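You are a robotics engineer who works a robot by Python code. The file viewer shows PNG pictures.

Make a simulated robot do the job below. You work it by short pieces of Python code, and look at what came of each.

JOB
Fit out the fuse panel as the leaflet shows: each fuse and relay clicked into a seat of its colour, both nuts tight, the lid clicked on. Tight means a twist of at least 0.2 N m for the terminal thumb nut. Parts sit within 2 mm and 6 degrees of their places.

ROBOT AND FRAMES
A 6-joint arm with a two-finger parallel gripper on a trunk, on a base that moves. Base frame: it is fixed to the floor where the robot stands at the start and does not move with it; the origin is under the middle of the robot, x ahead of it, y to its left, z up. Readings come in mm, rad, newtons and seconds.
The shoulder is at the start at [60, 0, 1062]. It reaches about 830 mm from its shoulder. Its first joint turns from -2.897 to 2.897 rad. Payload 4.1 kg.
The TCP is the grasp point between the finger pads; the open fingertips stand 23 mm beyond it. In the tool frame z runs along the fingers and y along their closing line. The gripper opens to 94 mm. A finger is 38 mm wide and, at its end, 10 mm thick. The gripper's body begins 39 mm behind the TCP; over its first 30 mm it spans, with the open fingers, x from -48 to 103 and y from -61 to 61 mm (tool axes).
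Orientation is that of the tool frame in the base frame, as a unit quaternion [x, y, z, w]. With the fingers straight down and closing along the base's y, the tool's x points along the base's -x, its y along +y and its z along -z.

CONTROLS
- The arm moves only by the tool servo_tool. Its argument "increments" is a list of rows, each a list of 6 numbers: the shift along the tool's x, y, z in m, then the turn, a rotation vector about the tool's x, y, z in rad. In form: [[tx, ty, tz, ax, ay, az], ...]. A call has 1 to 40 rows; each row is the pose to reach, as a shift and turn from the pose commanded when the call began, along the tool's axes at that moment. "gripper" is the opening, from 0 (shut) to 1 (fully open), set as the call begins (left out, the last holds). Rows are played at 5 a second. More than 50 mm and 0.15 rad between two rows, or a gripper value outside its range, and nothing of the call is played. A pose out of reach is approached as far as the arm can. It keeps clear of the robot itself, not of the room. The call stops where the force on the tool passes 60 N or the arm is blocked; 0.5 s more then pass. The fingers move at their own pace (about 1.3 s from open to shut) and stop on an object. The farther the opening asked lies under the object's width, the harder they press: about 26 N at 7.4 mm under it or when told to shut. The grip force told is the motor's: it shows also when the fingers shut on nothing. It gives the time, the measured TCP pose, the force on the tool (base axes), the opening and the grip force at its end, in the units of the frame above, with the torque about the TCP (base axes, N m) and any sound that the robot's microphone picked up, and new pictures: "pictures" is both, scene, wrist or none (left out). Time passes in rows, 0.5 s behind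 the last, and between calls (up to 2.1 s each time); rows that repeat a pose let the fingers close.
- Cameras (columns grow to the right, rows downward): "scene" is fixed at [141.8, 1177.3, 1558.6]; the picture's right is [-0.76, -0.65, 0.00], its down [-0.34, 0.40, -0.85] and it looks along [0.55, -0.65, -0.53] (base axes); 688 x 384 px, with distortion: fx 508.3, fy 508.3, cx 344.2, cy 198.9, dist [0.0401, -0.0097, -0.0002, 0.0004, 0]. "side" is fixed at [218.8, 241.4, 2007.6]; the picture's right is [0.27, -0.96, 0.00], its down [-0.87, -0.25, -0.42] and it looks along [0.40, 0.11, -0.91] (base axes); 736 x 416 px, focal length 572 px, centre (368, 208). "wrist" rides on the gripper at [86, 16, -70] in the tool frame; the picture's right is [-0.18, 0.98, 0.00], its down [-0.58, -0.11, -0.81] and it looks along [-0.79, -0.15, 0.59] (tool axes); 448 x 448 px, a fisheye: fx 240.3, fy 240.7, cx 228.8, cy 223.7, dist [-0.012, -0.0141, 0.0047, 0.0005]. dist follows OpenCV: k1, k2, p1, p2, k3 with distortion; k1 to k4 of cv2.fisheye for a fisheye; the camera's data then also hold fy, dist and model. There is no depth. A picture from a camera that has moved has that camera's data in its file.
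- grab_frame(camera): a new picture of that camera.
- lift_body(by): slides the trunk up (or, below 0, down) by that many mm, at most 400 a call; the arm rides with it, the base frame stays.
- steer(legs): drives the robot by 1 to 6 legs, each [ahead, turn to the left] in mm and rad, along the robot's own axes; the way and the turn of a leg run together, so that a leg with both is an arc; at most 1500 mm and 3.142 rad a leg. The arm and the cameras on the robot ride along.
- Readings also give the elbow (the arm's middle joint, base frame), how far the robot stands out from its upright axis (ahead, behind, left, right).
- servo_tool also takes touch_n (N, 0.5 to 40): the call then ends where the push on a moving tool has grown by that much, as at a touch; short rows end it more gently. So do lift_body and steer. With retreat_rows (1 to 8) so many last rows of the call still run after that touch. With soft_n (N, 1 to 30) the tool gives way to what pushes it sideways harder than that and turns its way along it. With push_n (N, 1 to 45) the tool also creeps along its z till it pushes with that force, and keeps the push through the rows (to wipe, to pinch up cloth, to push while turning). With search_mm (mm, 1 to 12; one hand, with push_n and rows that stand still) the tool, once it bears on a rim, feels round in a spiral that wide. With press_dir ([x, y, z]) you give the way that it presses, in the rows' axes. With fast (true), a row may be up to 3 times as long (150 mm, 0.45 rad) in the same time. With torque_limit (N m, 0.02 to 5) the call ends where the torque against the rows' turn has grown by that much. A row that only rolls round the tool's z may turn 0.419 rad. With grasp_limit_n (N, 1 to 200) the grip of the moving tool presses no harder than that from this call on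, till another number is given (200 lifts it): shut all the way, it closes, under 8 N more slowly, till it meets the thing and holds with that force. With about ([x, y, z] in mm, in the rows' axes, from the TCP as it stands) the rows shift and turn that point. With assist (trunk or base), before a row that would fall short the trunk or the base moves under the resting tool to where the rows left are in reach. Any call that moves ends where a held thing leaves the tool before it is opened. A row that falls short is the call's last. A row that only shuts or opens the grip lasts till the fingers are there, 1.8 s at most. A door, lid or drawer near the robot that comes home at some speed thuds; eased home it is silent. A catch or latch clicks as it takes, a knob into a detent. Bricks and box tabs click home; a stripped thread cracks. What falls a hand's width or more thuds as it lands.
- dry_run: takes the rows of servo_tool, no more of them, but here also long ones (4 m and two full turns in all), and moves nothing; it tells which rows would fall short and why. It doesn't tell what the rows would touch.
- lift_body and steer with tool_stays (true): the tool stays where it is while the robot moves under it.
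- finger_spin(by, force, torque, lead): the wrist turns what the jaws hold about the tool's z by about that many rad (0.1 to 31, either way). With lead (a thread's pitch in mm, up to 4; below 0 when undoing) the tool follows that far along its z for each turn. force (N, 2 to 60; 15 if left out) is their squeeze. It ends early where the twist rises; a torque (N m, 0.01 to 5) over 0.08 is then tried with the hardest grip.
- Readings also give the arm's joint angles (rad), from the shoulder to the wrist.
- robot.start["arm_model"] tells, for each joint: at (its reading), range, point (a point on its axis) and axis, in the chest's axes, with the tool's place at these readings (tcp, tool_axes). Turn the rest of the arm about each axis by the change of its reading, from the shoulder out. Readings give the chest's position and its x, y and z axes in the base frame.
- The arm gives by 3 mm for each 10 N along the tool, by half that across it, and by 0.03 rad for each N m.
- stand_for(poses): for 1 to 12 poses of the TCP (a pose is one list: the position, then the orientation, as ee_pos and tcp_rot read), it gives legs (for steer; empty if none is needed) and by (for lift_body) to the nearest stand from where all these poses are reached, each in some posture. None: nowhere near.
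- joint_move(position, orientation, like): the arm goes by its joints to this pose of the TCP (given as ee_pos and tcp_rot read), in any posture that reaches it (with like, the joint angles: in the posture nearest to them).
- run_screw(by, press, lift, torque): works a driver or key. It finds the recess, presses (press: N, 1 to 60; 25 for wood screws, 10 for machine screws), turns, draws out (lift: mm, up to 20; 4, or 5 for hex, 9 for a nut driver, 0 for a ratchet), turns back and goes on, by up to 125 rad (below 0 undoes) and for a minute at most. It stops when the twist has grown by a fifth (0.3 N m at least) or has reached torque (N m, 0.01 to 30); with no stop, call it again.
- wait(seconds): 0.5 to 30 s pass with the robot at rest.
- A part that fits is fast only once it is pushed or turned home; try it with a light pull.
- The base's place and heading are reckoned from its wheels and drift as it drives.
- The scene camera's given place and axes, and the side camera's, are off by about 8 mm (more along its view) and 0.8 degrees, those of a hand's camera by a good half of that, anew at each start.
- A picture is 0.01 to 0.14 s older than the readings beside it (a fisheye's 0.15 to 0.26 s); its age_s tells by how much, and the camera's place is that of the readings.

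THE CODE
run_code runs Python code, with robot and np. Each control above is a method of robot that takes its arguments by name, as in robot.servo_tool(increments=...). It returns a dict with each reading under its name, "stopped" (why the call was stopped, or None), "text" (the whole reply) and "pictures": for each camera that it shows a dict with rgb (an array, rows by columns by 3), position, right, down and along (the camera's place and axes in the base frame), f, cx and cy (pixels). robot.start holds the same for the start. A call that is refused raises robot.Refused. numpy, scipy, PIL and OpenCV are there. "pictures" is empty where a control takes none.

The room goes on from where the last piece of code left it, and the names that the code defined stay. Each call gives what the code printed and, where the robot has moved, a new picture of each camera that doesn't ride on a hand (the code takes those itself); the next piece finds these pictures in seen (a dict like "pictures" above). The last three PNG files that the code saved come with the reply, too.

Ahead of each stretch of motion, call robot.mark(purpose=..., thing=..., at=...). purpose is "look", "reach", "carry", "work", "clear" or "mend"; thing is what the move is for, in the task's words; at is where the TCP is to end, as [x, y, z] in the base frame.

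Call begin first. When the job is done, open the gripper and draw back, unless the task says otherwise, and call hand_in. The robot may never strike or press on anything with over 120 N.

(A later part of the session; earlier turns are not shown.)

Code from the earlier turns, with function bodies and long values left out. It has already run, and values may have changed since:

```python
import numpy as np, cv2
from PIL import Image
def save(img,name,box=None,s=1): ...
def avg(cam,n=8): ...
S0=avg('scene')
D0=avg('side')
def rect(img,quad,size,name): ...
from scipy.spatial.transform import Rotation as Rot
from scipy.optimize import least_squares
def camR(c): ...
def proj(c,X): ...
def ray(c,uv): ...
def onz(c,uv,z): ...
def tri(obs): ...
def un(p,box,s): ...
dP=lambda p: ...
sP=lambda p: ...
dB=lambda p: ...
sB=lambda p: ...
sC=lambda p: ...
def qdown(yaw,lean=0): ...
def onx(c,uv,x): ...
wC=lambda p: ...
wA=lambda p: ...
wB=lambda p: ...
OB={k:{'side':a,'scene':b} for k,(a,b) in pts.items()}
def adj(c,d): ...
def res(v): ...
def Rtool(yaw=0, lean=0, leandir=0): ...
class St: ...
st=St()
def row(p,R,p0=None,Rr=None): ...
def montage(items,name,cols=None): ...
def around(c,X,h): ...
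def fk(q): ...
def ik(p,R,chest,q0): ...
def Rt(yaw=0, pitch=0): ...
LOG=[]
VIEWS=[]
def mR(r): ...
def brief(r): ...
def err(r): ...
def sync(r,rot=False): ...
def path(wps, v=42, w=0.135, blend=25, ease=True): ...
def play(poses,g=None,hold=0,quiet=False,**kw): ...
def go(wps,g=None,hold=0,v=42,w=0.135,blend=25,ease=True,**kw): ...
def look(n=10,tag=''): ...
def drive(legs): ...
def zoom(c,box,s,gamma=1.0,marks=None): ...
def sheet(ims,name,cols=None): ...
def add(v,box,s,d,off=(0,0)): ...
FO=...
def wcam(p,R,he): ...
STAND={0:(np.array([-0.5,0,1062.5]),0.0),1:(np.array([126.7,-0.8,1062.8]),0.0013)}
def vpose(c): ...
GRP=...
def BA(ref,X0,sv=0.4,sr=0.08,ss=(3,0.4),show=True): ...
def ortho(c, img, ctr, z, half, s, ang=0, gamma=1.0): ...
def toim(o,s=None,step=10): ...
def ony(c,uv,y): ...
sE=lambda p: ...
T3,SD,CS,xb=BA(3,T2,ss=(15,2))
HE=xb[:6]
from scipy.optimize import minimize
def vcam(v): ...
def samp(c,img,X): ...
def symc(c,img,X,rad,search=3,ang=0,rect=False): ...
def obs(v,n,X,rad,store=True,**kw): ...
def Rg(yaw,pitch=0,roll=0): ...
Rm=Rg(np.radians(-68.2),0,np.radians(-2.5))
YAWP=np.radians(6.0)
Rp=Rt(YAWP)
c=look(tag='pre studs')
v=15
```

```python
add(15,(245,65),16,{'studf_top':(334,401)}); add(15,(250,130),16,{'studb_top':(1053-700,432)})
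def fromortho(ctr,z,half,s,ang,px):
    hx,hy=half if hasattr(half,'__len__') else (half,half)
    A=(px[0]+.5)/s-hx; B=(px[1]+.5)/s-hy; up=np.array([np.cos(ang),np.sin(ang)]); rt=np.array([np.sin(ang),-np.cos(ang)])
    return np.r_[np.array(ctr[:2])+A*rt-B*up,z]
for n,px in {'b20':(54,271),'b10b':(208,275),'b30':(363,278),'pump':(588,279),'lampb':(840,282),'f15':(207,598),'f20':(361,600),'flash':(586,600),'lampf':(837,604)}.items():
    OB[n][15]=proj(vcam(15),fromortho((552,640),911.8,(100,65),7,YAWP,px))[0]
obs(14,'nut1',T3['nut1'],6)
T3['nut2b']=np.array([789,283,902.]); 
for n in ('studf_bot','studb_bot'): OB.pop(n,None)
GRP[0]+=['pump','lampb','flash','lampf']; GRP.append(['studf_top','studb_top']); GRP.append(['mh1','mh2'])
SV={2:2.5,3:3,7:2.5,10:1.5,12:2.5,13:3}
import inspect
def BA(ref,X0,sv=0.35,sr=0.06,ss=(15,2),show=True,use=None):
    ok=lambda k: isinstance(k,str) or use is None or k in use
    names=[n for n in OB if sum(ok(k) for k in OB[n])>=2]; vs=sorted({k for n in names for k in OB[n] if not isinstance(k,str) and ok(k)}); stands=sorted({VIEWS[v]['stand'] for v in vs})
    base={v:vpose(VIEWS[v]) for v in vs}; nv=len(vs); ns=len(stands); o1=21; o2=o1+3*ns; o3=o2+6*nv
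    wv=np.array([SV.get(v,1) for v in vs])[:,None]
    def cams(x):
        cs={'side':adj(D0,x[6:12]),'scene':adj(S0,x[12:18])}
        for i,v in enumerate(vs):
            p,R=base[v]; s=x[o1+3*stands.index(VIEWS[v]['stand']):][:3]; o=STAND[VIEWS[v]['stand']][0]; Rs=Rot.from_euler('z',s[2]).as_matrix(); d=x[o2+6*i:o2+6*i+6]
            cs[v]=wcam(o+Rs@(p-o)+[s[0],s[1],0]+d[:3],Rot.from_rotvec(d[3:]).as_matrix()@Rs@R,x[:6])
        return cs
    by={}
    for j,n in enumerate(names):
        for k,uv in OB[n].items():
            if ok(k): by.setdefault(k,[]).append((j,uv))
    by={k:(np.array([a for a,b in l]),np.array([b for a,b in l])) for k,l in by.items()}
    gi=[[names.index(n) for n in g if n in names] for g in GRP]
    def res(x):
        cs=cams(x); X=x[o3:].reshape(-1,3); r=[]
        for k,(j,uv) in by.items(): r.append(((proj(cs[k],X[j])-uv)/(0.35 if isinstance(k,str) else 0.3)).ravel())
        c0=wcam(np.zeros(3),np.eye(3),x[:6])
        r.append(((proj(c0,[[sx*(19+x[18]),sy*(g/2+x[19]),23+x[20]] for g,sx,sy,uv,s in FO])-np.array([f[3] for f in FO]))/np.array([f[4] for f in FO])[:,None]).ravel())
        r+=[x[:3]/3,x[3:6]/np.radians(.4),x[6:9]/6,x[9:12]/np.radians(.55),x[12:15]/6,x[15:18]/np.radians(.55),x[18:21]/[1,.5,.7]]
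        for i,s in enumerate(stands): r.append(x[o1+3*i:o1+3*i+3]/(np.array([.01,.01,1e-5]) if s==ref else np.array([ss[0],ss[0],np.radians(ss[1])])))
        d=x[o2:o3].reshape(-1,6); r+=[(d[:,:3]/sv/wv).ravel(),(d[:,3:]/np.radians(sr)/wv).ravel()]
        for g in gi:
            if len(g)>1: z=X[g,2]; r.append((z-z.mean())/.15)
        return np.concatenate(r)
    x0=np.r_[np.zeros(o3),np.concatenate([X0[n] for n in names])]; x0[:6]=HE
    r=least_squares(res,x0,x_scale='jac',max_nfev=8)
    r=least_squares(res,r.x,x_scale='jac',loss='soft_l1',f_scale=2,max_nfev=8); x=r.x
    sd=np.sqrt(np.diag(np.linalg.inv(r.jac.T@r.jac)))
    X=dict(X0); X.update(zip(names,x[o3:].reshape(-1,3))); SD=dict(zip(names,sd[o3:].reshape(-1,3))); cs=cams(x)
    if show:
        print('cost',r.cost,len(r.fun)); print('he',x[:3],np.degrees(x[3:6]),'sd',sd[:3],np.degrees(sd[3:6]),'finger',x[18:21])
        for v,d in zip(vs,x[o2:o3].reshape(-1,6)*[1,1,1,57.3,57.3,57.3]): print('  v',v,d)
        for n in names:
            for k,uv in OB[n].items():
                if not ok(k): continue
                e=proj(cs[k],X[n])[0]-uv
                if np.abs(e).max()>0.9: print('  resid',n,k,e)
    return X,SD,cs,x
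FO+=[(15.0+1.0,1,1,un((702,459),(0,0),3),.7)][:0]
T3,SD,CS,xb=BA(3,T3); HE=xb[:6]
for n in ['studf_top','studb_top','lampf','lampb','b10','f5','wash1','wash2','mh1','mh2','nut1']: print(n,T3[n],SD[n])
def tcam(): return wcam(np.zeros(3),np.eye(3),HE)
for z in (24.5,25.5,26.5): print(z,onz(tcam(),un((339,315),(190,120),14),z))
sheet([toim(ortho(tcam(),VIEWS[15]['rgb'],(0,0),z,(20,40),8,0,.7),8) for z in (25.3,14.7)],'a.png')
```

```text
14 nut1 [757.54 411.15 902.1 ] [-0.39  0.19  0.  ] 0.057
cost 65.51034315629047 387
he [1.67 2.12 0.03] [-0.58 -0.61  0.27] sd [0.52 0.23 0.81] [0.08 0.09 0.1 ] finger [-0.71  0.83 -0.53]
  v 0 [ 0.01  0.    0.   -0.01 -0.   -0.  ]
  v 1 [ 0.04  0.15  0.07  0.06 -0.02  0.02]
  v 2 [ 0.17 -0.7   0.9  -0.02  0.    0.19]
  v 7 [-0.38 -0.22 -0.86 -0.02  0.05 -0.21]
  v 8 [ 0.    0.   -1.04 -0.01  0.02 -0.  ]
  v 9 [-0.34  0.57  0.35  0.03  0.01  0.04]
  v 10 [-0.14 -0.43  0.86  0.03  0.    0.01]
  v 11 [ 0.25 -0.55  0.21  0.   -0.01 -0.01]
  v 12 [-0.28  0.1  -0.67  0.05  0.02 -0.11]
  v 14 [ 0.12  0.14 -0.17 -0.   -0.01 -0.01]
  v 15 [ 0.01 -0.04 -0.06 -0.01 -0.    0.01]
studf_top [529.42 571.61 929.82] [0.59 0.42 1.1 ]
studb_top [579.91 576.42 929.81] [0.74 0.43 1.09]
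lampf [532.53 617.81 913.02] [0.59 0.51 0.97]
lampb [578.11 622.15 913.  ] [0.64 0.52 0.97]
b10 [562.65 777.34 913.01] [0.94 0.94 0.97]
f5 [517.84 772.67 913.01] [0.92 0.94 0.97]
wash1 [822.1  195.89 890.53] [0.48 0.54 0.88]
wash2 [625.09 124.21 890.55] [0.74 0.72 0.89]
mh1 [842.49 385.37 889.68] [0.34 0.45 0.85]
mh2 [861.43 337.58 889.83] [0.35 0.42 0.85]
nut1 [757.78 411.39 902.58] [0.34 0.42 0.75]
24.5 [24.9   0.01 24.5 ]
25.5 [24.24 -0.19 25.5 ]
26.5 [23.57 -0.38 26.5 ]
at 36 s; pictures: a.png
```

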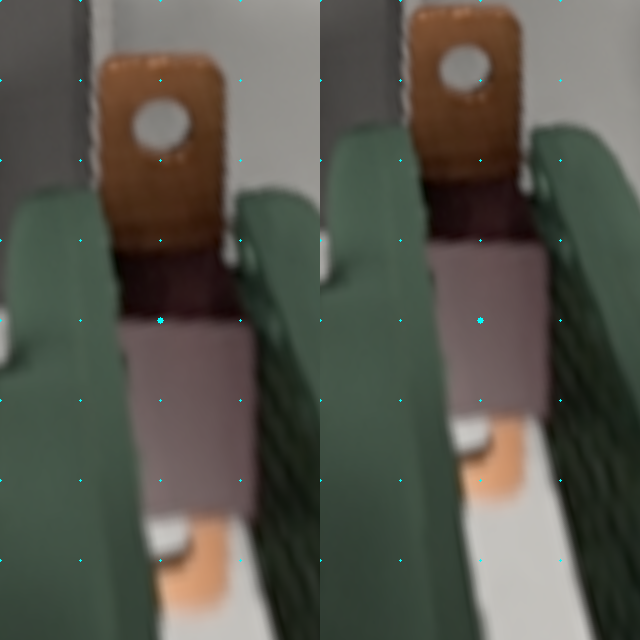

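```python
YAWP=np.radians(5.55); Rp=Rt(YAWP)
hole=np.array([24.4,-0.1,26.0])
tgt=T3['studf_top']+[0,0,5]-Rp@hole
off=vpose(VIEWS[15])[0]-st.p; print(off)
st.p=st.p+off*0.6
r=go([(tgt+[0,0,8],Rp),(tgt,Rp)],v=25,blend=8,hold=1)
c=look(tag='hover studs'); v=len(VIEWS)-1; p,R=vpose(c); print(p,st.p,np.degrees(Rot.from_matrix(R@Rp.T).as_rotvec()))
zoom(c,(0,0,448,448),3,.8).save('a.png')
zoom(c,(180,100,260,170),14,.8,marks=proj(vcam(v),[T3['studf_top']])).save('b.png')
```

```text
[-1.3   0.18  0.76]
time_s: 37.0 | ee_pos: [553.6, 573.8, 960.2] | wrist_force: [-0.4, -0.2, -0.8] | torque: [0.01, 0.0, 0.02] | grip_width: 14.9 | gripper_force: 26.1 | joint angles: [-0.616, 0.391, 0.0, 1.918, 0.0, 0.836, 0.511] | joints allow a turn about the tool's z of: [2.443, -3.491] | robot x, y, heading: [145.4, 331.2, -0.009]
   err [-0.1  -0.27 -0.62] [-0.12  0.11 -0.16]
view 16 hover studs cam in tool [ 85.71  14.96 -71.05]
[553.84 574.49 960.46] [553.7  574.07 960.82] [-0.11  0.16  0.09]
at 37 s; pictures: scene, side, a.png, b.png
```

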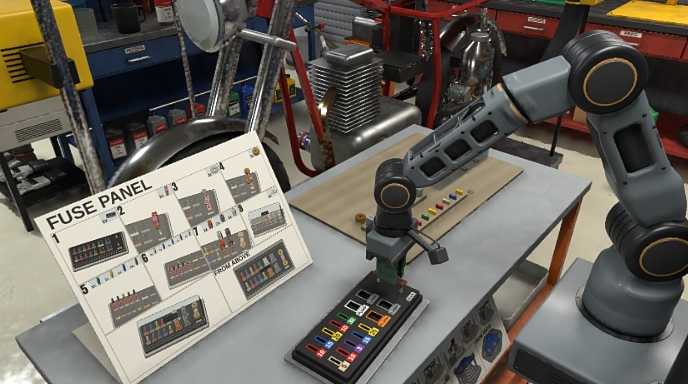

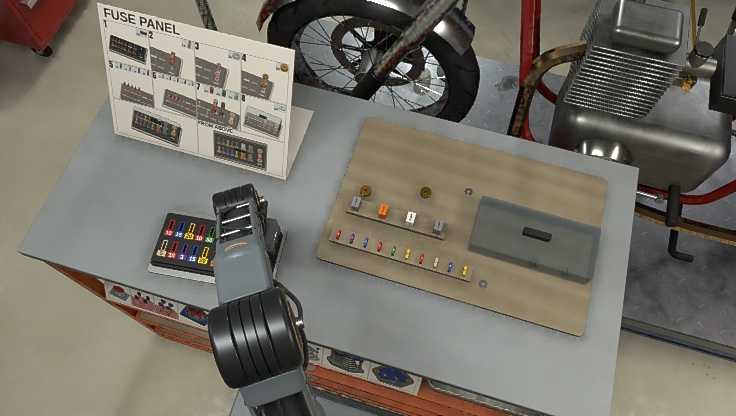

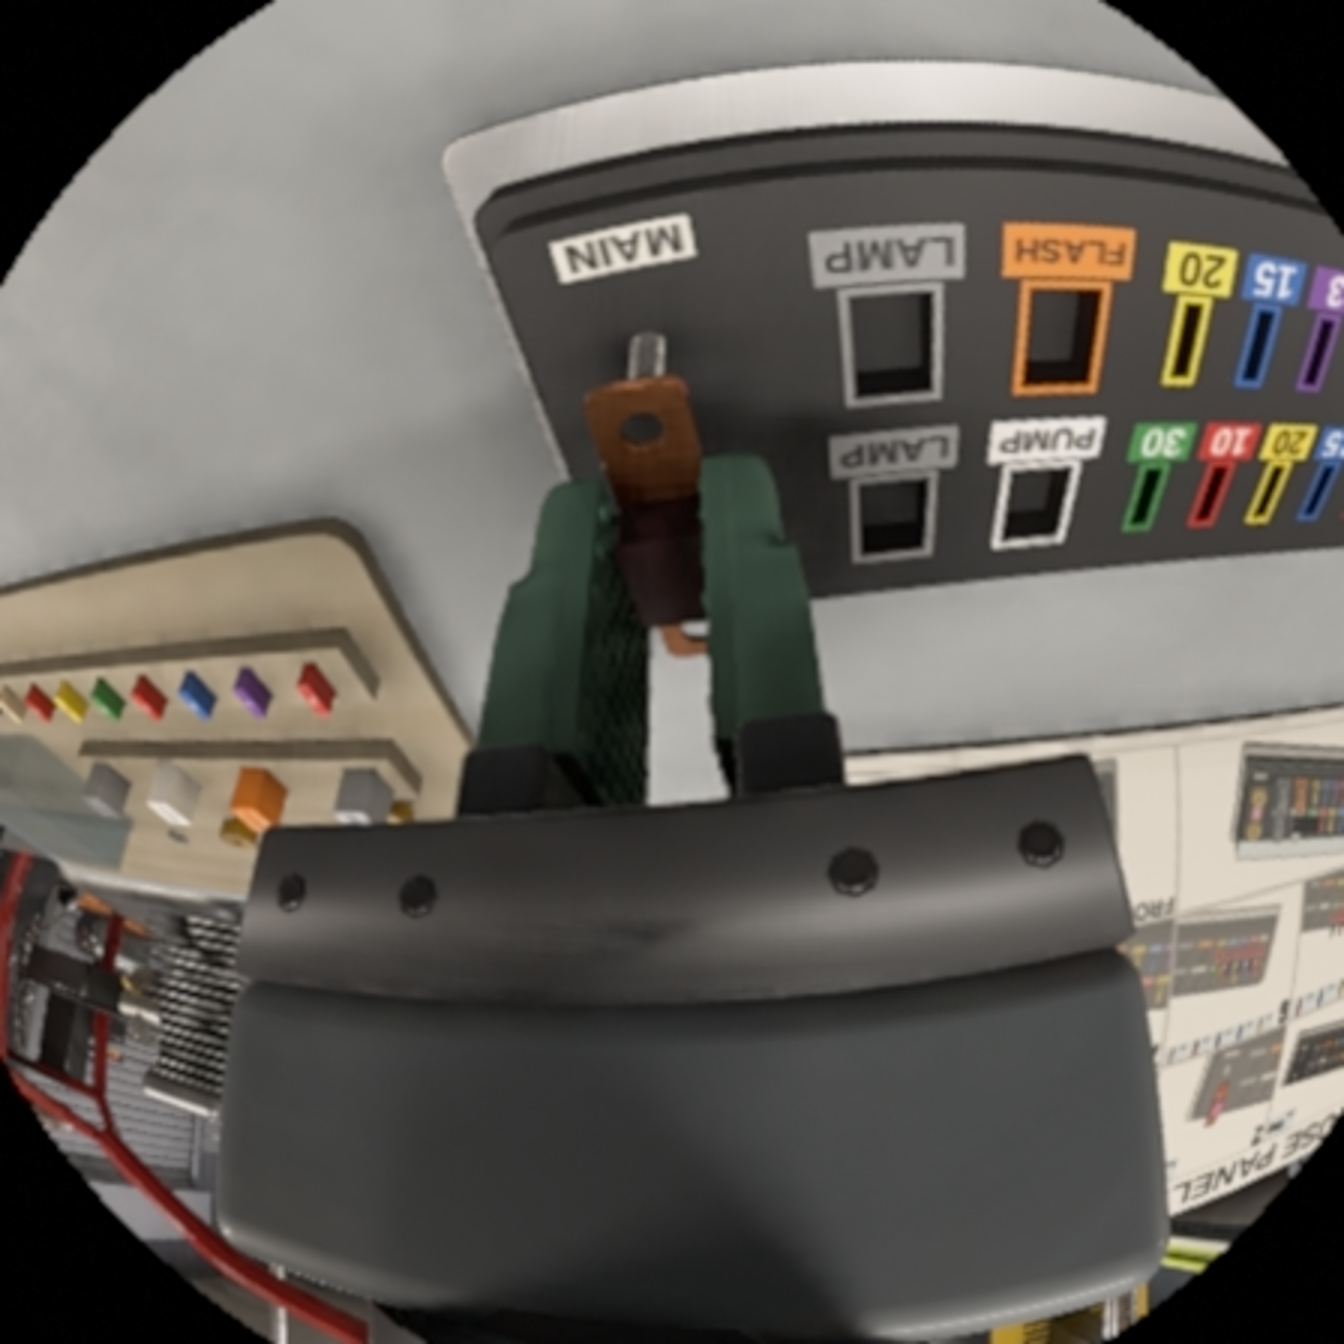

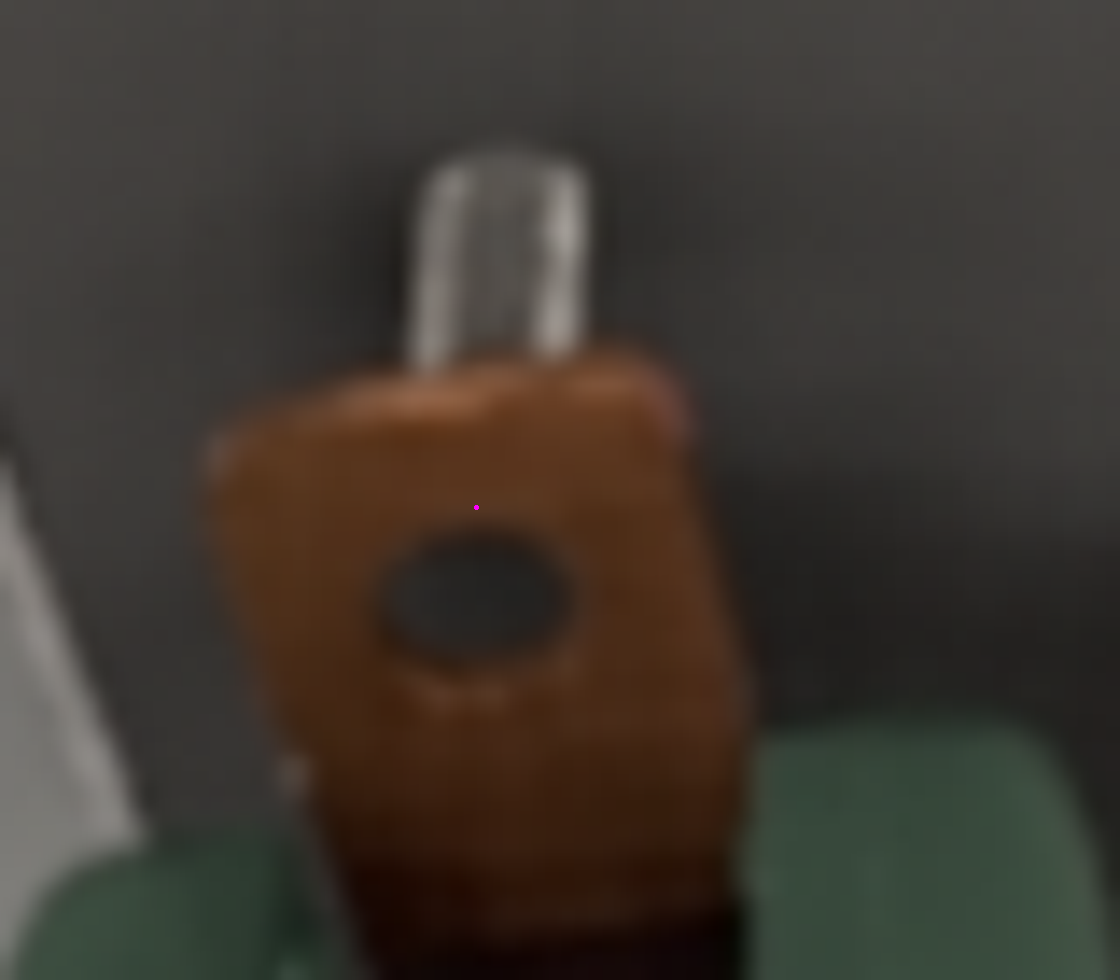

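```python
ZP=913.0
PO=np.array([532.5,617.8]); PA=np.radians(5.6)   # panel frame: origin at the front LAMP seat, a = away from the robot, b = to the left
def P2W(a,b,z=None):
    return np.array([PO[0]+a*np.cos(PA)-b*np.sin(PA),PO[1]+a*np.sin(PA)+b*np.cos(PA),ZP if z is None else z])
def W2P(X):
    d=np.asarray(X)[:2]-PO; return np.array([d[0]*np.cos(PA)+d[1]*np.sin(PA),-d[0]*np.sin(PA)+d[1]*np.cos(PA)])
for n in ['lampf','lampb','flash','pump','f20','f15','f3','f10','f5','b30','b10b','b20','b15','b10','studf_top','studb_top']: print(n,W2P(T3[n]))
sheet([toim(ortho(vcam(v),VIEWS[v]['rgb'],P2W(15,25),ZP,(100,50),7,PA,.8),7) for v in (15,16)],'a.png',1)
```

```text
lampf [0.03 0.01]
lampb [45.82 -0.12]
flash [ 0.35 35.67]
pump [46.06 35.75]
f20 [ 0.19 67.72]
f15 [ 0.29 89.59]
f3 [  0.31 111.88]
f10 [  0.34 133.95]
f5 [  0.52 155.56]
b30 [45.91 67.72]
b10b [46.09 89.73]
b20 [ 46.41 111.65]
b15 [ 45.51 134.14]
b10 [ 45.57 155.84]
studf_top [ -7.57 -45.67]
studb_top [ 43.14 -45.81]
at 37 s; pictures: a.png
```

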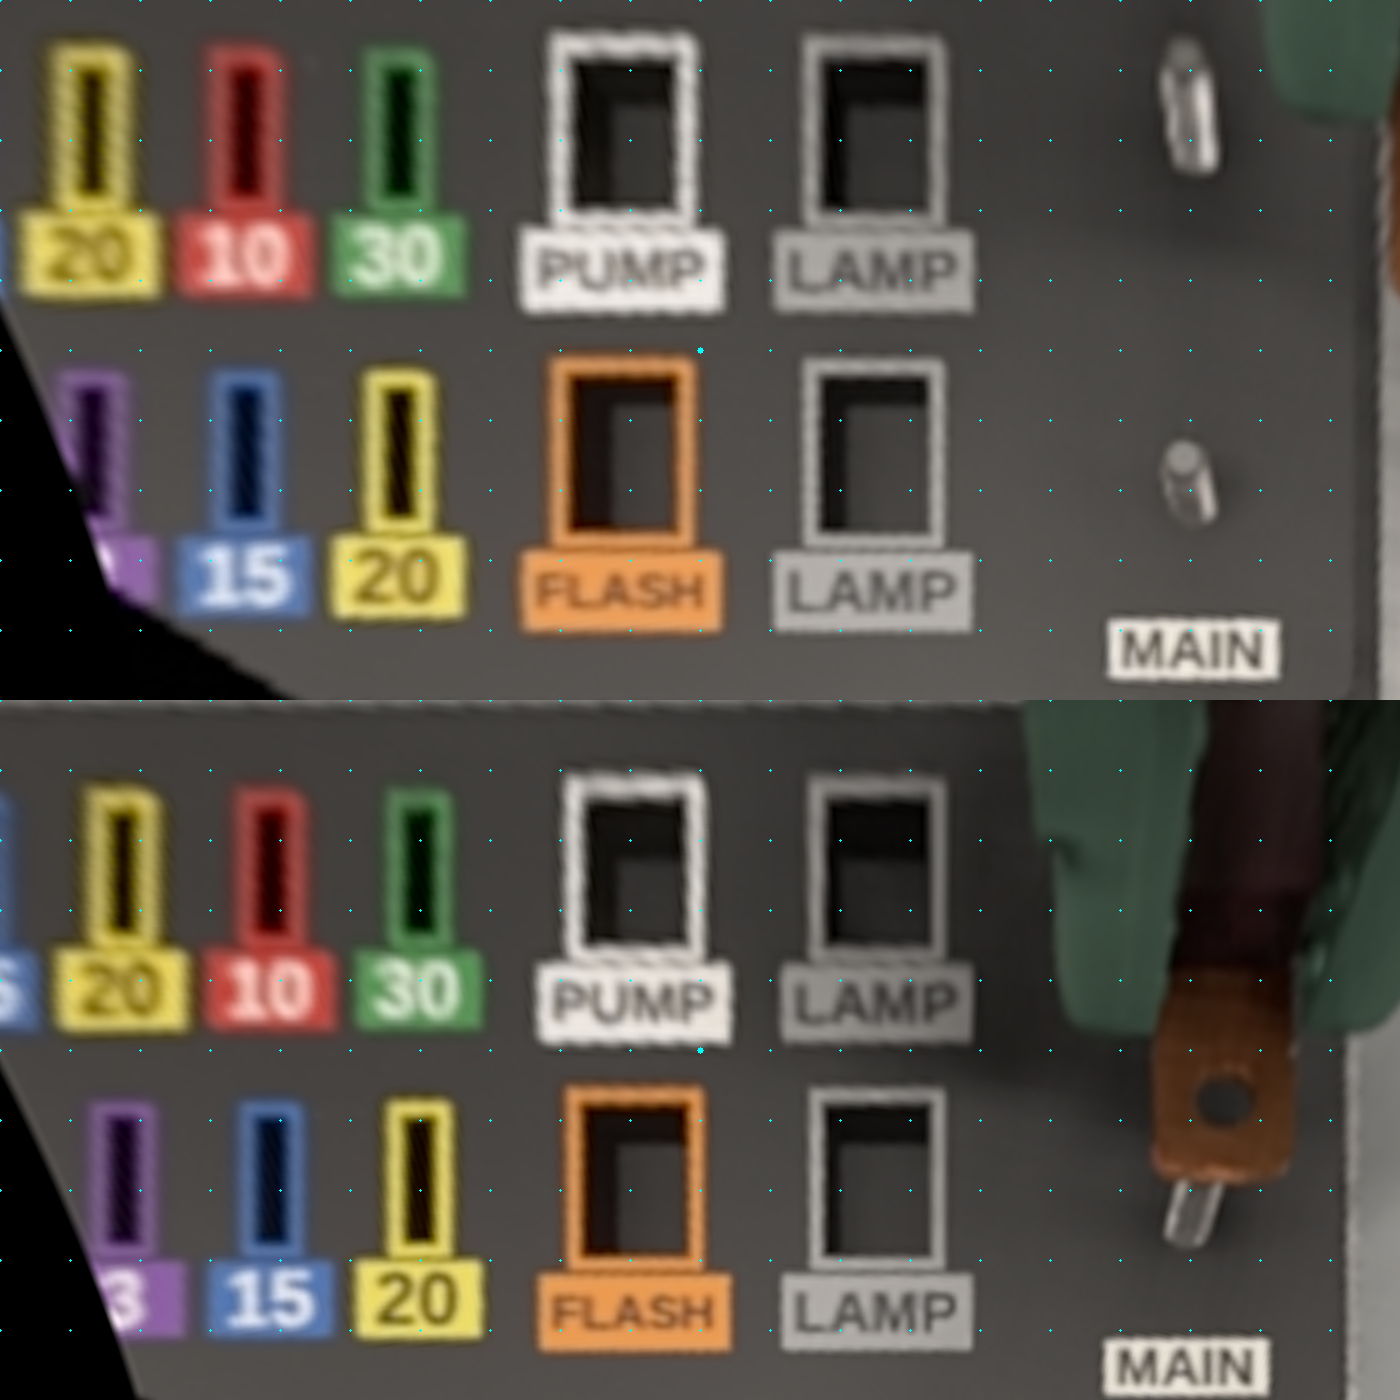

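```python
print([r['time_s'] for r in LOG]); print(VIEWS[16]['age_s'])
def rest(t=0.5,quiet=False):
    r=robot.wait(seconds=t); st.last=r; LOG.append(r)
    if not quiet: brief(r)
    return r
rest()
c=look(tag='hover studs settled'); v=len(VIEWS)-1; p,R=vpose(c); print(p,st.p,c['age_s'])
sheet([toim(ortho(vcam(v),VIEWS[v]['rgb'],P2W(15,25),ZP,(100,50),7,PA,.8),7) for v in (15,17)],'a.png',1)
```

```text
[1.5, 6.7, 8.3, 9.2, 10.1, 12.4, 23.9, 24.9, 26.4, 27.5, 28.5, 30.8, 31.8, 32.6, 35.9, 37.0]
0.211
time_s: 37.5 | ee_pos: [553.6, 573.7, 960.5] | wrist_force: [-0.5, 0.2, -0.4] | mean force: [0.0, -0.22, -0.25] | torque: [0.0, -0.03, -0.02] | grip_width: 14.9 | gripper_force: 25.9 | joint angles: [-0.614, 0.391, 0.0, 1.918, 0.0, 0.836, 0.511] | robot x, y, heading: [145.4, 331.2, -0.009]
view 17 hover studs settled cam in tool [ 85.83  15.04 -70.78]
[554.32 573.79 960.46] [553.7  574.07 960.82] 0.188
at 38 s; pictures: scene, side, a.png
```

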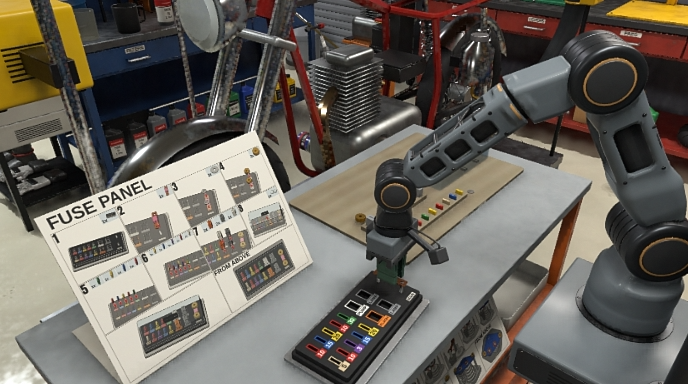

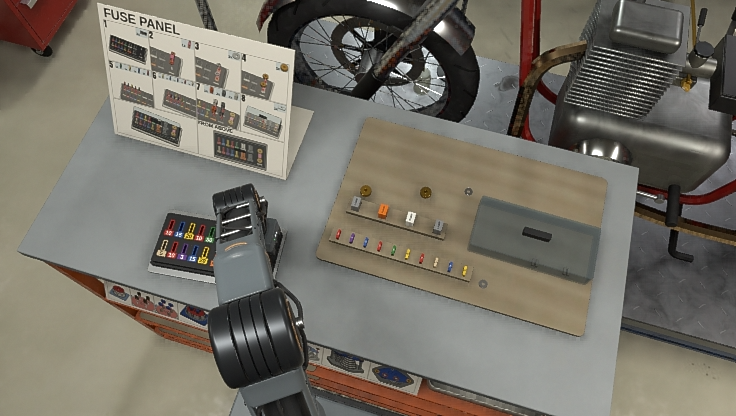

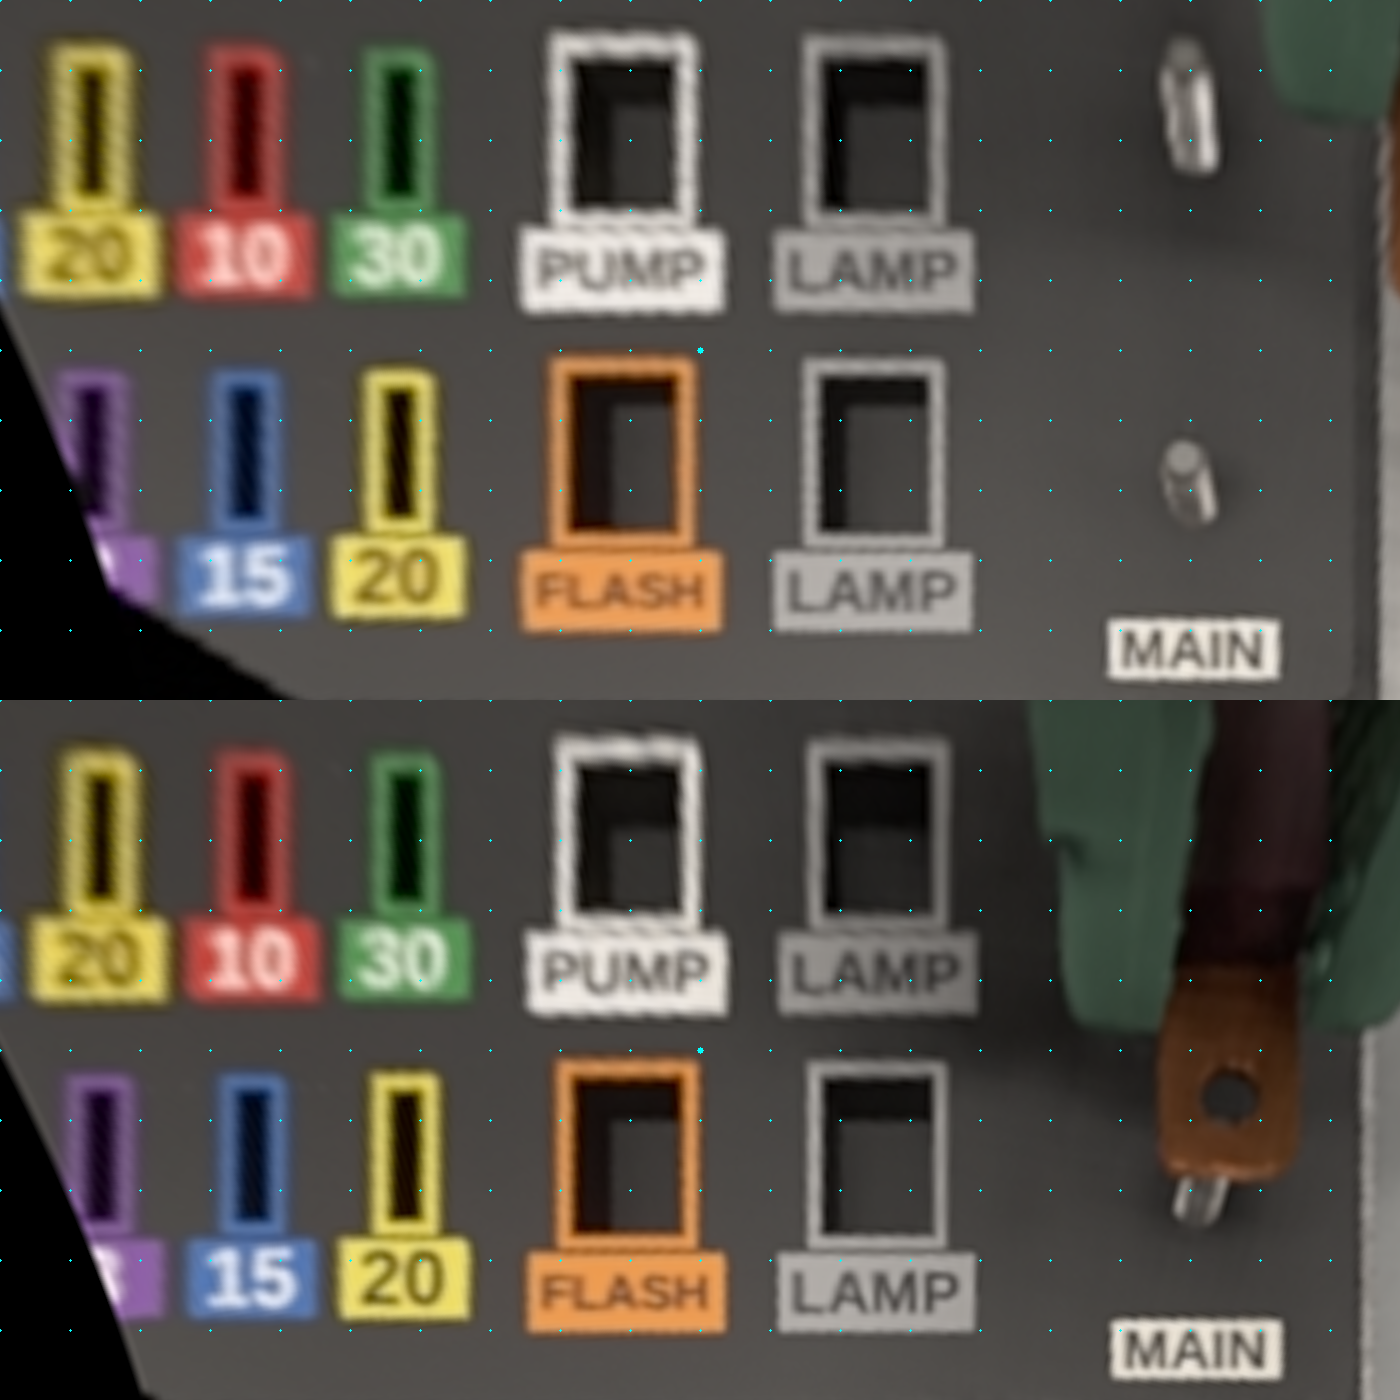

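```python
from scipy.special import erf
SEAT={'lampf':(0,0),'flash':(0,36),'f20':(0,68),'f15':(0,90),'f3':(0,112),'f10':(0,134),'f5':(0,156),
      'lampb':(46,0),'pump':(46,36),'b30':(46,68),'b10b':(46,90),'b20':(46,112),'b15':(46,134),'b10':(46,156)}
RELAY=('lampf','flash','lampb','pump'); FILLED=set()
def sdf(g,c,h): 
    d=np.abs(g-c)-h; return np.where((d>0).all(1),np.hypot(*d.T),d.max(1))
def tmpl(n,frame):
    if n=='MAIN': lc,lh,fh=np.array([0,0.]),np.array([4.2,12.2]),None; frame=False
    elif n in RELAY: lc,lh,fh=np.array([-19.8,0]),np.array([5.7,14.3]),np.array([13.5,10.1])
    else: lc,lh,fh=np.array([-17.8,0]),np.array([5.9,9.5]),np.array([11.8,5.0])
    g=np.array([(a,b) for a in np.arange(-28,16,.35) for b in np.arange(-16.1,16.2,.35)])
    d=sdf(g,lc,lh); m=(d<1.4)&(d>-1.1); T=d.copy()
    if fh is not None:
        f=sdf(g,np.zeros(2),fh); m&=~(sdf(g,np.zeros(2),fh+[2,0])<1.4)
        if frame:
            m2=(f<1.5)&(f>-0.9)&(g[:,0]>-fh[0]+2.5); T=np.where(m2,f,T); m|=m2
    return g[m],0.5-0.5*erf(T[m]/0.75)
TM={}
MAINP=np.array([-28.3,-45.9])
def P2Wv(g,z=None):
    c,s=np.cos(PA),np.sin(PA); return np.c_[PO[0]+g[:,0]*c-g[:,1]*s,PO[1]+g[:,0]*s+g[:,1]*c,np.full(len(g),ZP if z is None else z)]
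def findlab(c,img,n,search=2.5):
    fr=n not in FILLED; key=(n if n=='MAIN' else n in RELAY,fr)
    if key not in TM: TM[key]=tmpl(n,fr)
    g,T=TM[key]; o=MAINP if n=='MAIN' else np.array(SEAT[n],float); T0_=T-T.mean(); T0_/=np.linalg.norm(T0_)
    uv=proj(c,P2Wv(g+o))
    if (np.hypot(uv[:,0]-224,uv[:,1]-224)>236).any() or uv.min()<3 or uv.max()>444: return None
    def f(d):
        I=samp(c,img,P2Wv(g+o+d)); I=I-I.mean(0); return 1-((T0_@I)**2).sum()/((I**2).sum()+1e-6)
    gr=[(a,b) for a in np.arange(-search,search+.01,.8) for b in np.arange(-search,search+.01,.8)]
    d=np.array(gr[int(np.argmin([f(d) for d in gr]))])
    r=minimize(f,d,method='Nelder-Mead',options=dict(xatol=.01,fatol=1e-5,initial_simplex=d+np.array([[0,0],[.3,0],[0,.3]])))
    ctr=g.mean(0)+o
    return ctr,proj(c,P2Wv((ctr+r.x)[None]))[0],r.fun,r.x
def locate(v,show=True,search=2.5,thr=0.12,sr=0.12):
    V=VIEWS[v]; p,R=vpose(V); x=np.zeros(6)
    pose=lambda x:(p+x[:3],Rot.from_rotvec(x[3:]).as_matrix()@R)
    for it in range(2):
        c=wcam(*pose(x),HE); F={}
        for n in list(SEAT)+['MAIN']:
            o=findlab(c,V['rgb'],n,search if it==0 else 0.8)
            if o and o[2]<thr: F[n]=o
        if len(F)<2: print('too few labels',list(F)); return None
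        X=P2Wv(np.array([o[0] for o in F.values()])); U=np.array([o[1] for o in F.values()])
        res=lambda x:np.r_[((proj(wcam(*pose(x),HE),X)-U)/0.15).ravel(),x[:3]/1.5,x[3:]/np.radians(sr)]
        r=least_squares(res,x,loss='soft_l1',f_scale=1.5,x_scale=[1,1,1,.01,.01,.01]); x=r.x
    V['F']=F; V['pose']=pose(x)
    if show: print('view',v,'n',len(F),'rms px',round(float(np.sqrt((r.fun[:-6]**2).mean())*.15),2),'vs FK',x[:3],np.degrees(x[3:]),'pos',V['pose'][0],'vs cmd',V['pose'][0]-V['cp'],np.degrees(Rot.from_matrix(V['pose'][1]@V['cR'].T).as_rotvec()))
    return V['pose']
for v in (15,17):
    locate(v); print({n:(round(o[2],3),o[3].round(2).tolist()) for n,o in VIEWS[v]['F'].items()})
c=wcam(*VIEWS[15]['pose'],HE)
for z in (929,930,931): print(z,[W2P(onz(c,OB[n][15],z)) for n in ('studf_top','studb_top')])
```

```text
view 15 n 4 rms px 0.1 vs FK [-0.57 -0.55  0.79] [ 0.   -0.01 -0.05] pos [564.13 544.63 991.55] vs cmd [-1.87 -0.37  1.55] [0.01 0.16 0.04]
{'lampf': (np.float64(0.03), [-0.15, 0.05]), 'lampb': (np.float64(0.065), [-0.11, -0.01]), 'pump': (np.float64(0.072), [0.08, 0.0]), 'MAIN': (np.float64(0.019), [0.1, -0.02])}
view 17 n 6 rms px 0.16 vs FK [-0.67 -0.06  0.9 ] [ 0.08 -0.04 -0.05] pos [553.65 573.74 961.36] vs cmd [-0.05 -0.33  0.54] [-0.03  0.12 -0.07]
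{'lampf': (np.float64(0.092), [-0.29, 0.17]), 'flash': (np.float64(0.033), [-0.1, 0.06]), 'pump': (np.float64(0.074), [-0.05, -0.08]), 'b30': (np.float64(0.104), [-0.13, -0.05]), 'b20': (np.float64(0.098), [0.08, 0.01]), 'MAIN': (np.float64(0.019), [0.06, -0.04])}
929 [array([ -7.43, -45.92]), array([ 43.91, -46.21])]
930 [array([ -7.85, -46.01]), array([ 43.1, -46.3])]
931 [array([ -8.27, -46.1 ]), array([ 42.29, -46.39])]
at 38 s; pictures: none, as the robot has not moved
```

```python
for v in (15,17):
    c=wcam(*VIEWS[v]['pose'],HE)
    for n in list(SEAT)+['MAIN']:
        o=findlab(c,VIEWS[v]['rgb'],n,1.6)
        if o: print(v,n,round(o[2],3),o[3])
def overlay(v,ctr=(15,40),half=(100,50),s=7):
    c=wcam(*VIEWS[v]['pose'],HE); o=np.clip(ortho(c,VIEWS[v]['rgb'],P2W(*ctr),ZP,half,s,PA,.8),0,255).astype(np.uint8).copy()
    def box(cc,h):
        f=lambda a,b:(int(round(((half[0]-(b-ctr[1]))*s-.5)*16)),int(round(((half[1]-(a-ctr[0]))*s-.5)*16)))
        cv2.rectangle(o,f(cc[0]-h[0],cc[1]-h[1]),f(cc[0]+h[0],cc[1]+h[1]),(0,255,255),1,cv2.LINE_AA,4)
    for n,(a,b) in SEAT.items():
        if n in RELAY: box((a-19.8,b),(5.7,14.3)); box((a,b),(13.5,10.1))
        else: box((a-17.8,b),(5.9,9.5)); box((a,b),(11.8,5))
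    box(MAINP,(4.2,12.2)); return Image.fromarray(o)
overlay(17,(15,55),(70,50),10).save('a.png')
```

```text
15 lampf 0.03 [-0.14  0.04]
15 lampb 0.065 [-0.08 -0.03]
15 pump 0.072 [0.11 0.  ]
15 b30 0.129 [0.06 0.11]
15 b10b 0.188 [0.17 0.19]
15 MAIN 0.019 [ 0.11 -0.02]
17 lampf 0.092 [-0.21  0.12]
17 flash 0.031 [-0.03  0.01]
17 lampb 0.124 [0.03 0.13]
17 pump 0.073 [ 0.01 -0.07]
17 b30 0.103 [-0.05 -0.05]
17 b10b 0.145 [-0.03 -0.02]
17 b20 0.098 [0.11 0.03]
17 MAIN 0.019 [ 0.18 -0.07]
at 38 s; pictures: a.png
```

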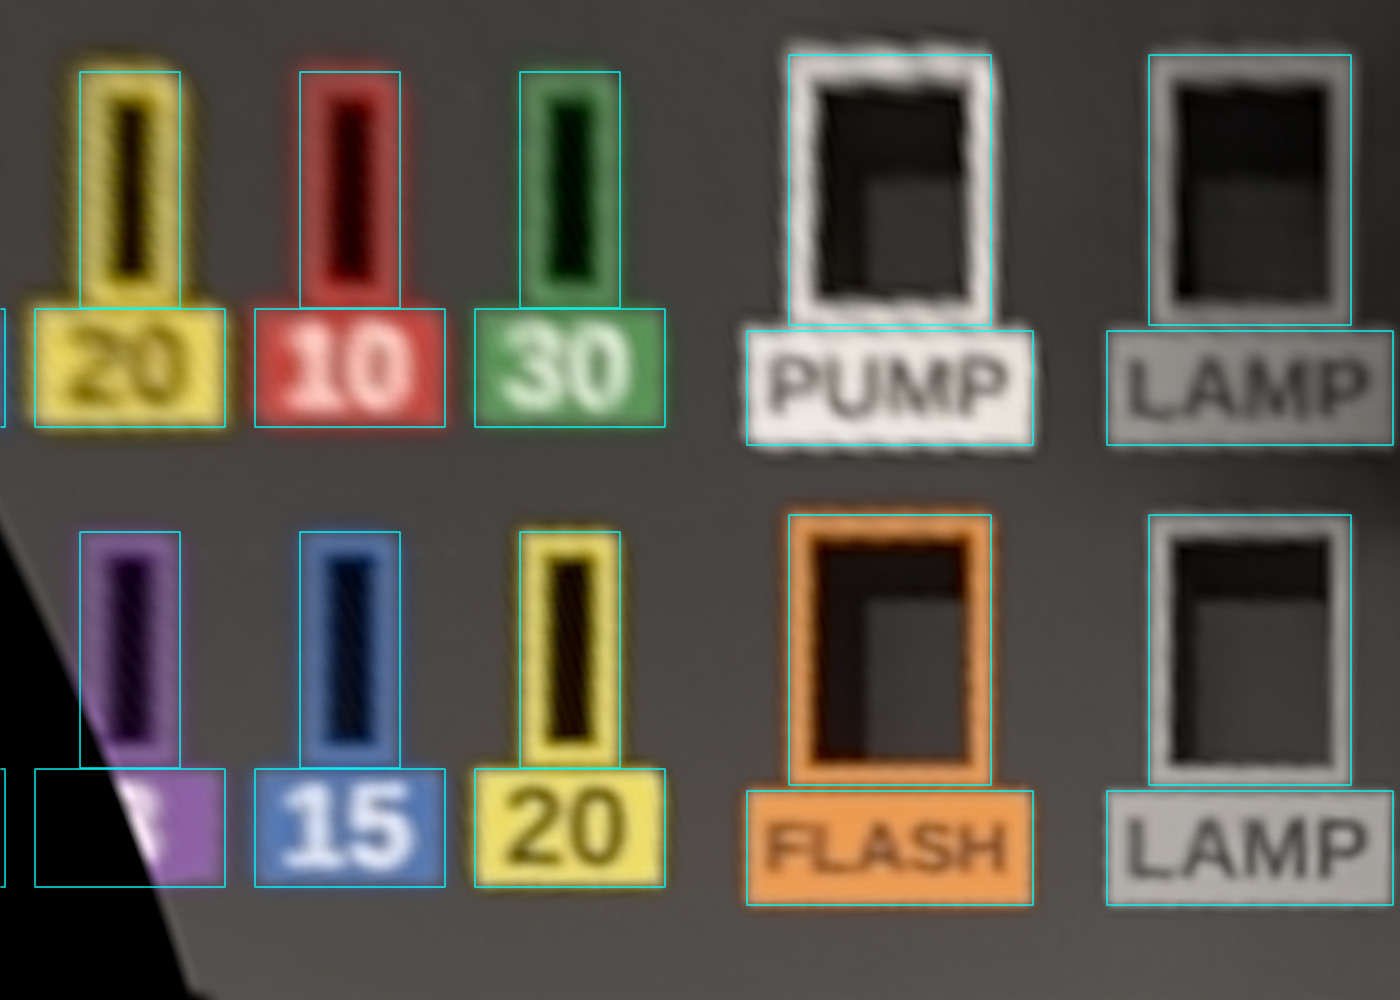

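```python
def findlab(c,img,n,search=2.5):
    fr=n not in FILLED; key=(n if n=='MAIN' else n in RELAY,fr)
    if key not in TM: TM[key]=tmpl(n,fr)
    g,T=TM[key]; o=MAINP if n=='MAIN' else np.array(SEAT[n],float); T0_=T-T.mean(); T0_/=np.linalg.norm(T0_)
    uv=proj(c,P2Wv(g+o))
    if (np.hypot(uv[:,0]-228.8,uv[:,1]-223.7)>256).any() or uv.min()<2 or uv.max()>445: return None
    def f(d):
        I=samp(c,img,P2Wv(g+o+d)); I=I-I.mean(0); return 1-((T0_@I)**2).sum()/((I**2).sum()+1e-6)
    gr=[(a,b) for a in np.arange(-search,search+.01,.8) for b in np.arange(-search,search+.01,.8)]
    d=np.array(gr[int(np.argmin([f(d) for d in gr]))])
    r=minimize(f,d,method='Nelder-Mead',options=dict(xatol=.01,fatol=1e-5,initial_simplex=d+np.array([[0,0],[.3,0],[0,.3]])))
    ctr=g.mean(0)+o
    return ctr,proj(c,P2Wv((ctr+r.x)[None]))[0],r.fun,r.x
locate.__defaults__=(True,2.4,0.22,0.12)
PO=PO+[0.6,0.3]; ZP=912.15; PA=np.radians(5.65)
for v in (15,17): locate(v)
c=wcam(*VIEWS[15]['pose'],HE)
for h in (16,17,18): print(h,[W2P(onz(c,OB[n][15],ZP+h)) for n in ('studf_top','studb_top')])
p,R=VIEWS[17]['pose']
print('holes',W2P(p+R@[24.4,-.1,25.3]),W2P(p+R@[24.4-50.8,-.1,25.3]),(p+R@[24.4,-.1,25.3])[2]-ZP)
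```

```text
view 15 n 8 rms px 0.08 vs FK [ 0.07 -0.12 -0.04] [-0.06 -0.04  0.01] pos [564.77 545.06 990.72] vs cmd [-1.23  0.06  0.72] [-0.05  0.12  0.09]
view 17 n 10 rms px 0.13 vs FK [-0.07  0.24  0.05] [ 0.08 -0.05 -0.02] pos [554.25 574.03 960.52] vs cmd [ 0.55 -0.04 -0.31] [-0.03  0.11 -0.05]
16 [array([ -7.43, -45.89]), array([ 43.91, -46.18])]
17 [array([ -7.85, -45.99]), array([ 43.1 , -46.26])]
18 [array([ -8.28, -46.08]), array([ 42.29, -46.35])]
holes [ -7.74 -45.99] [ 43.06 -46.12] 23.11408789004895
at 38 s; pictures: none, as the robot has not moved
```

```python
robot.mark(purpose='carry',thing='main fuse',at=list(st.p+[0,0,-22.5]))
r=go([(st.p+[-0.1,0,-24],Rp)],v=4,ease=False,touch_n=5)
rest()
c=look(tag='main down'); v=len(VIEWS)-1; locate(v); print('tab over panel',VIEWS[v]['pose'][0][2]-25.3-ZP)
zoom(c,(130,80,330,240),6,.7).save('a.png')
```

```text
time_s: 39.7 | ee_pos: [553.5, 573.2, 937.9] | wrist_force: [1.6, 0.0, 1.1] | torque: [0.02, -0.01, 0.03] | grip_width: 14.9 | gripper_force: 26.0 | joint angles: [-0.614, 0.433, 0.0, 1.936, 0.0, 0.773, 0.508] | joints allow a turn about the tool's z of: [2.443, -3.491] | robot x, y, heading: [145.4, 331.2, -0.009] | stopped in row 7: the force on the tool changed by as much as was asked; the commanded pose now lies on the row's line, as far along as the tool got
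   err [0. 0. 0.] [ 0.    0.   -0.05]
time_s: 40.2 | ee_pos: [553.5, 573.2, 937.9] | wrist_force: [1.9, 1.8, -0.3] | mean force: [1.08, 1.32, 0.44] | torque: [0.04, -0.01, 0.03] | grip_width: 14.9 | gripper_force: 26.5 | joint angles: [-0.614, 0.431, 0.0, 1.939, 0.002, 0.771, 0.506] | robot x, y, heading: [145.4, 331.2, -0.009]
view 18 main down cam in tool [ 84.44  16.08 -71.08]
view 18 n 8 rms px 0.14 vs FK [ 0.86 -0.05 -0.05] [ 0.06 -0.05 -0.1 ] pos [554.12 573.31 937.79] vs cmd [ 0.62  0.11 -0.11] [ 0.14 -0.03  0.07]
tab over panel 0.344902595100848
at 40 s; pictures: scene, side, a.png
```

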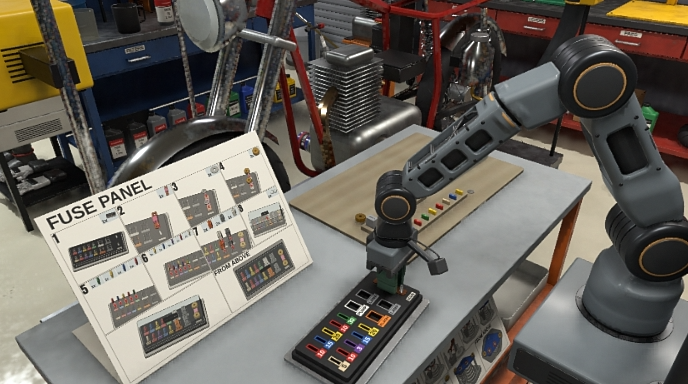

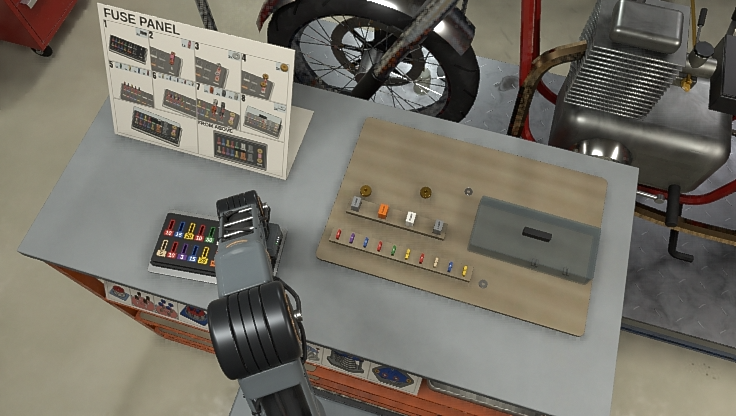

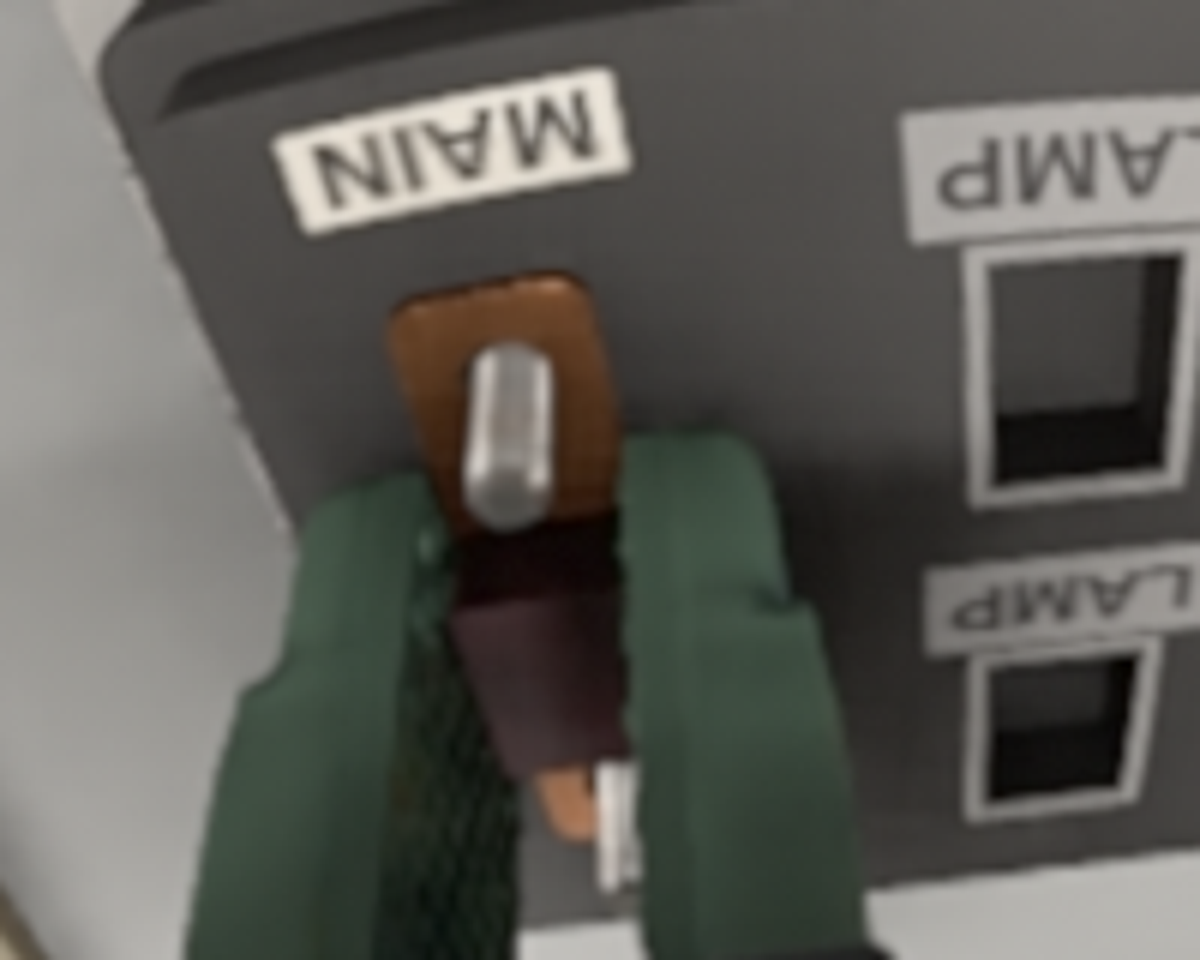

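```python
ZB=889.0
sheet([toim(ortho(CS[v],VIEWS[v]['rgb'],(815,185),ZB,(60,60),5,0,.8),5) for v in (2,8,9)]+[toim(ortho(CS[v],VIEWS[v]['rgb'],(640,135),ZB,(60,60),5,0,.8),5) for v in (1,7,'side') if v!='side']+[toim(ortho(CS['side'],D0['rgb'],(640,135),ZB,(60,60),5,0,.8),5)],'a.png',3)
toim(ortho(CS[7],VIEWS[7]['rgb'],(741,45),931,(140,80),5,0,.8),5).save('b.png')
```

```text
at 40 s; pictures: a.png, b.png
```

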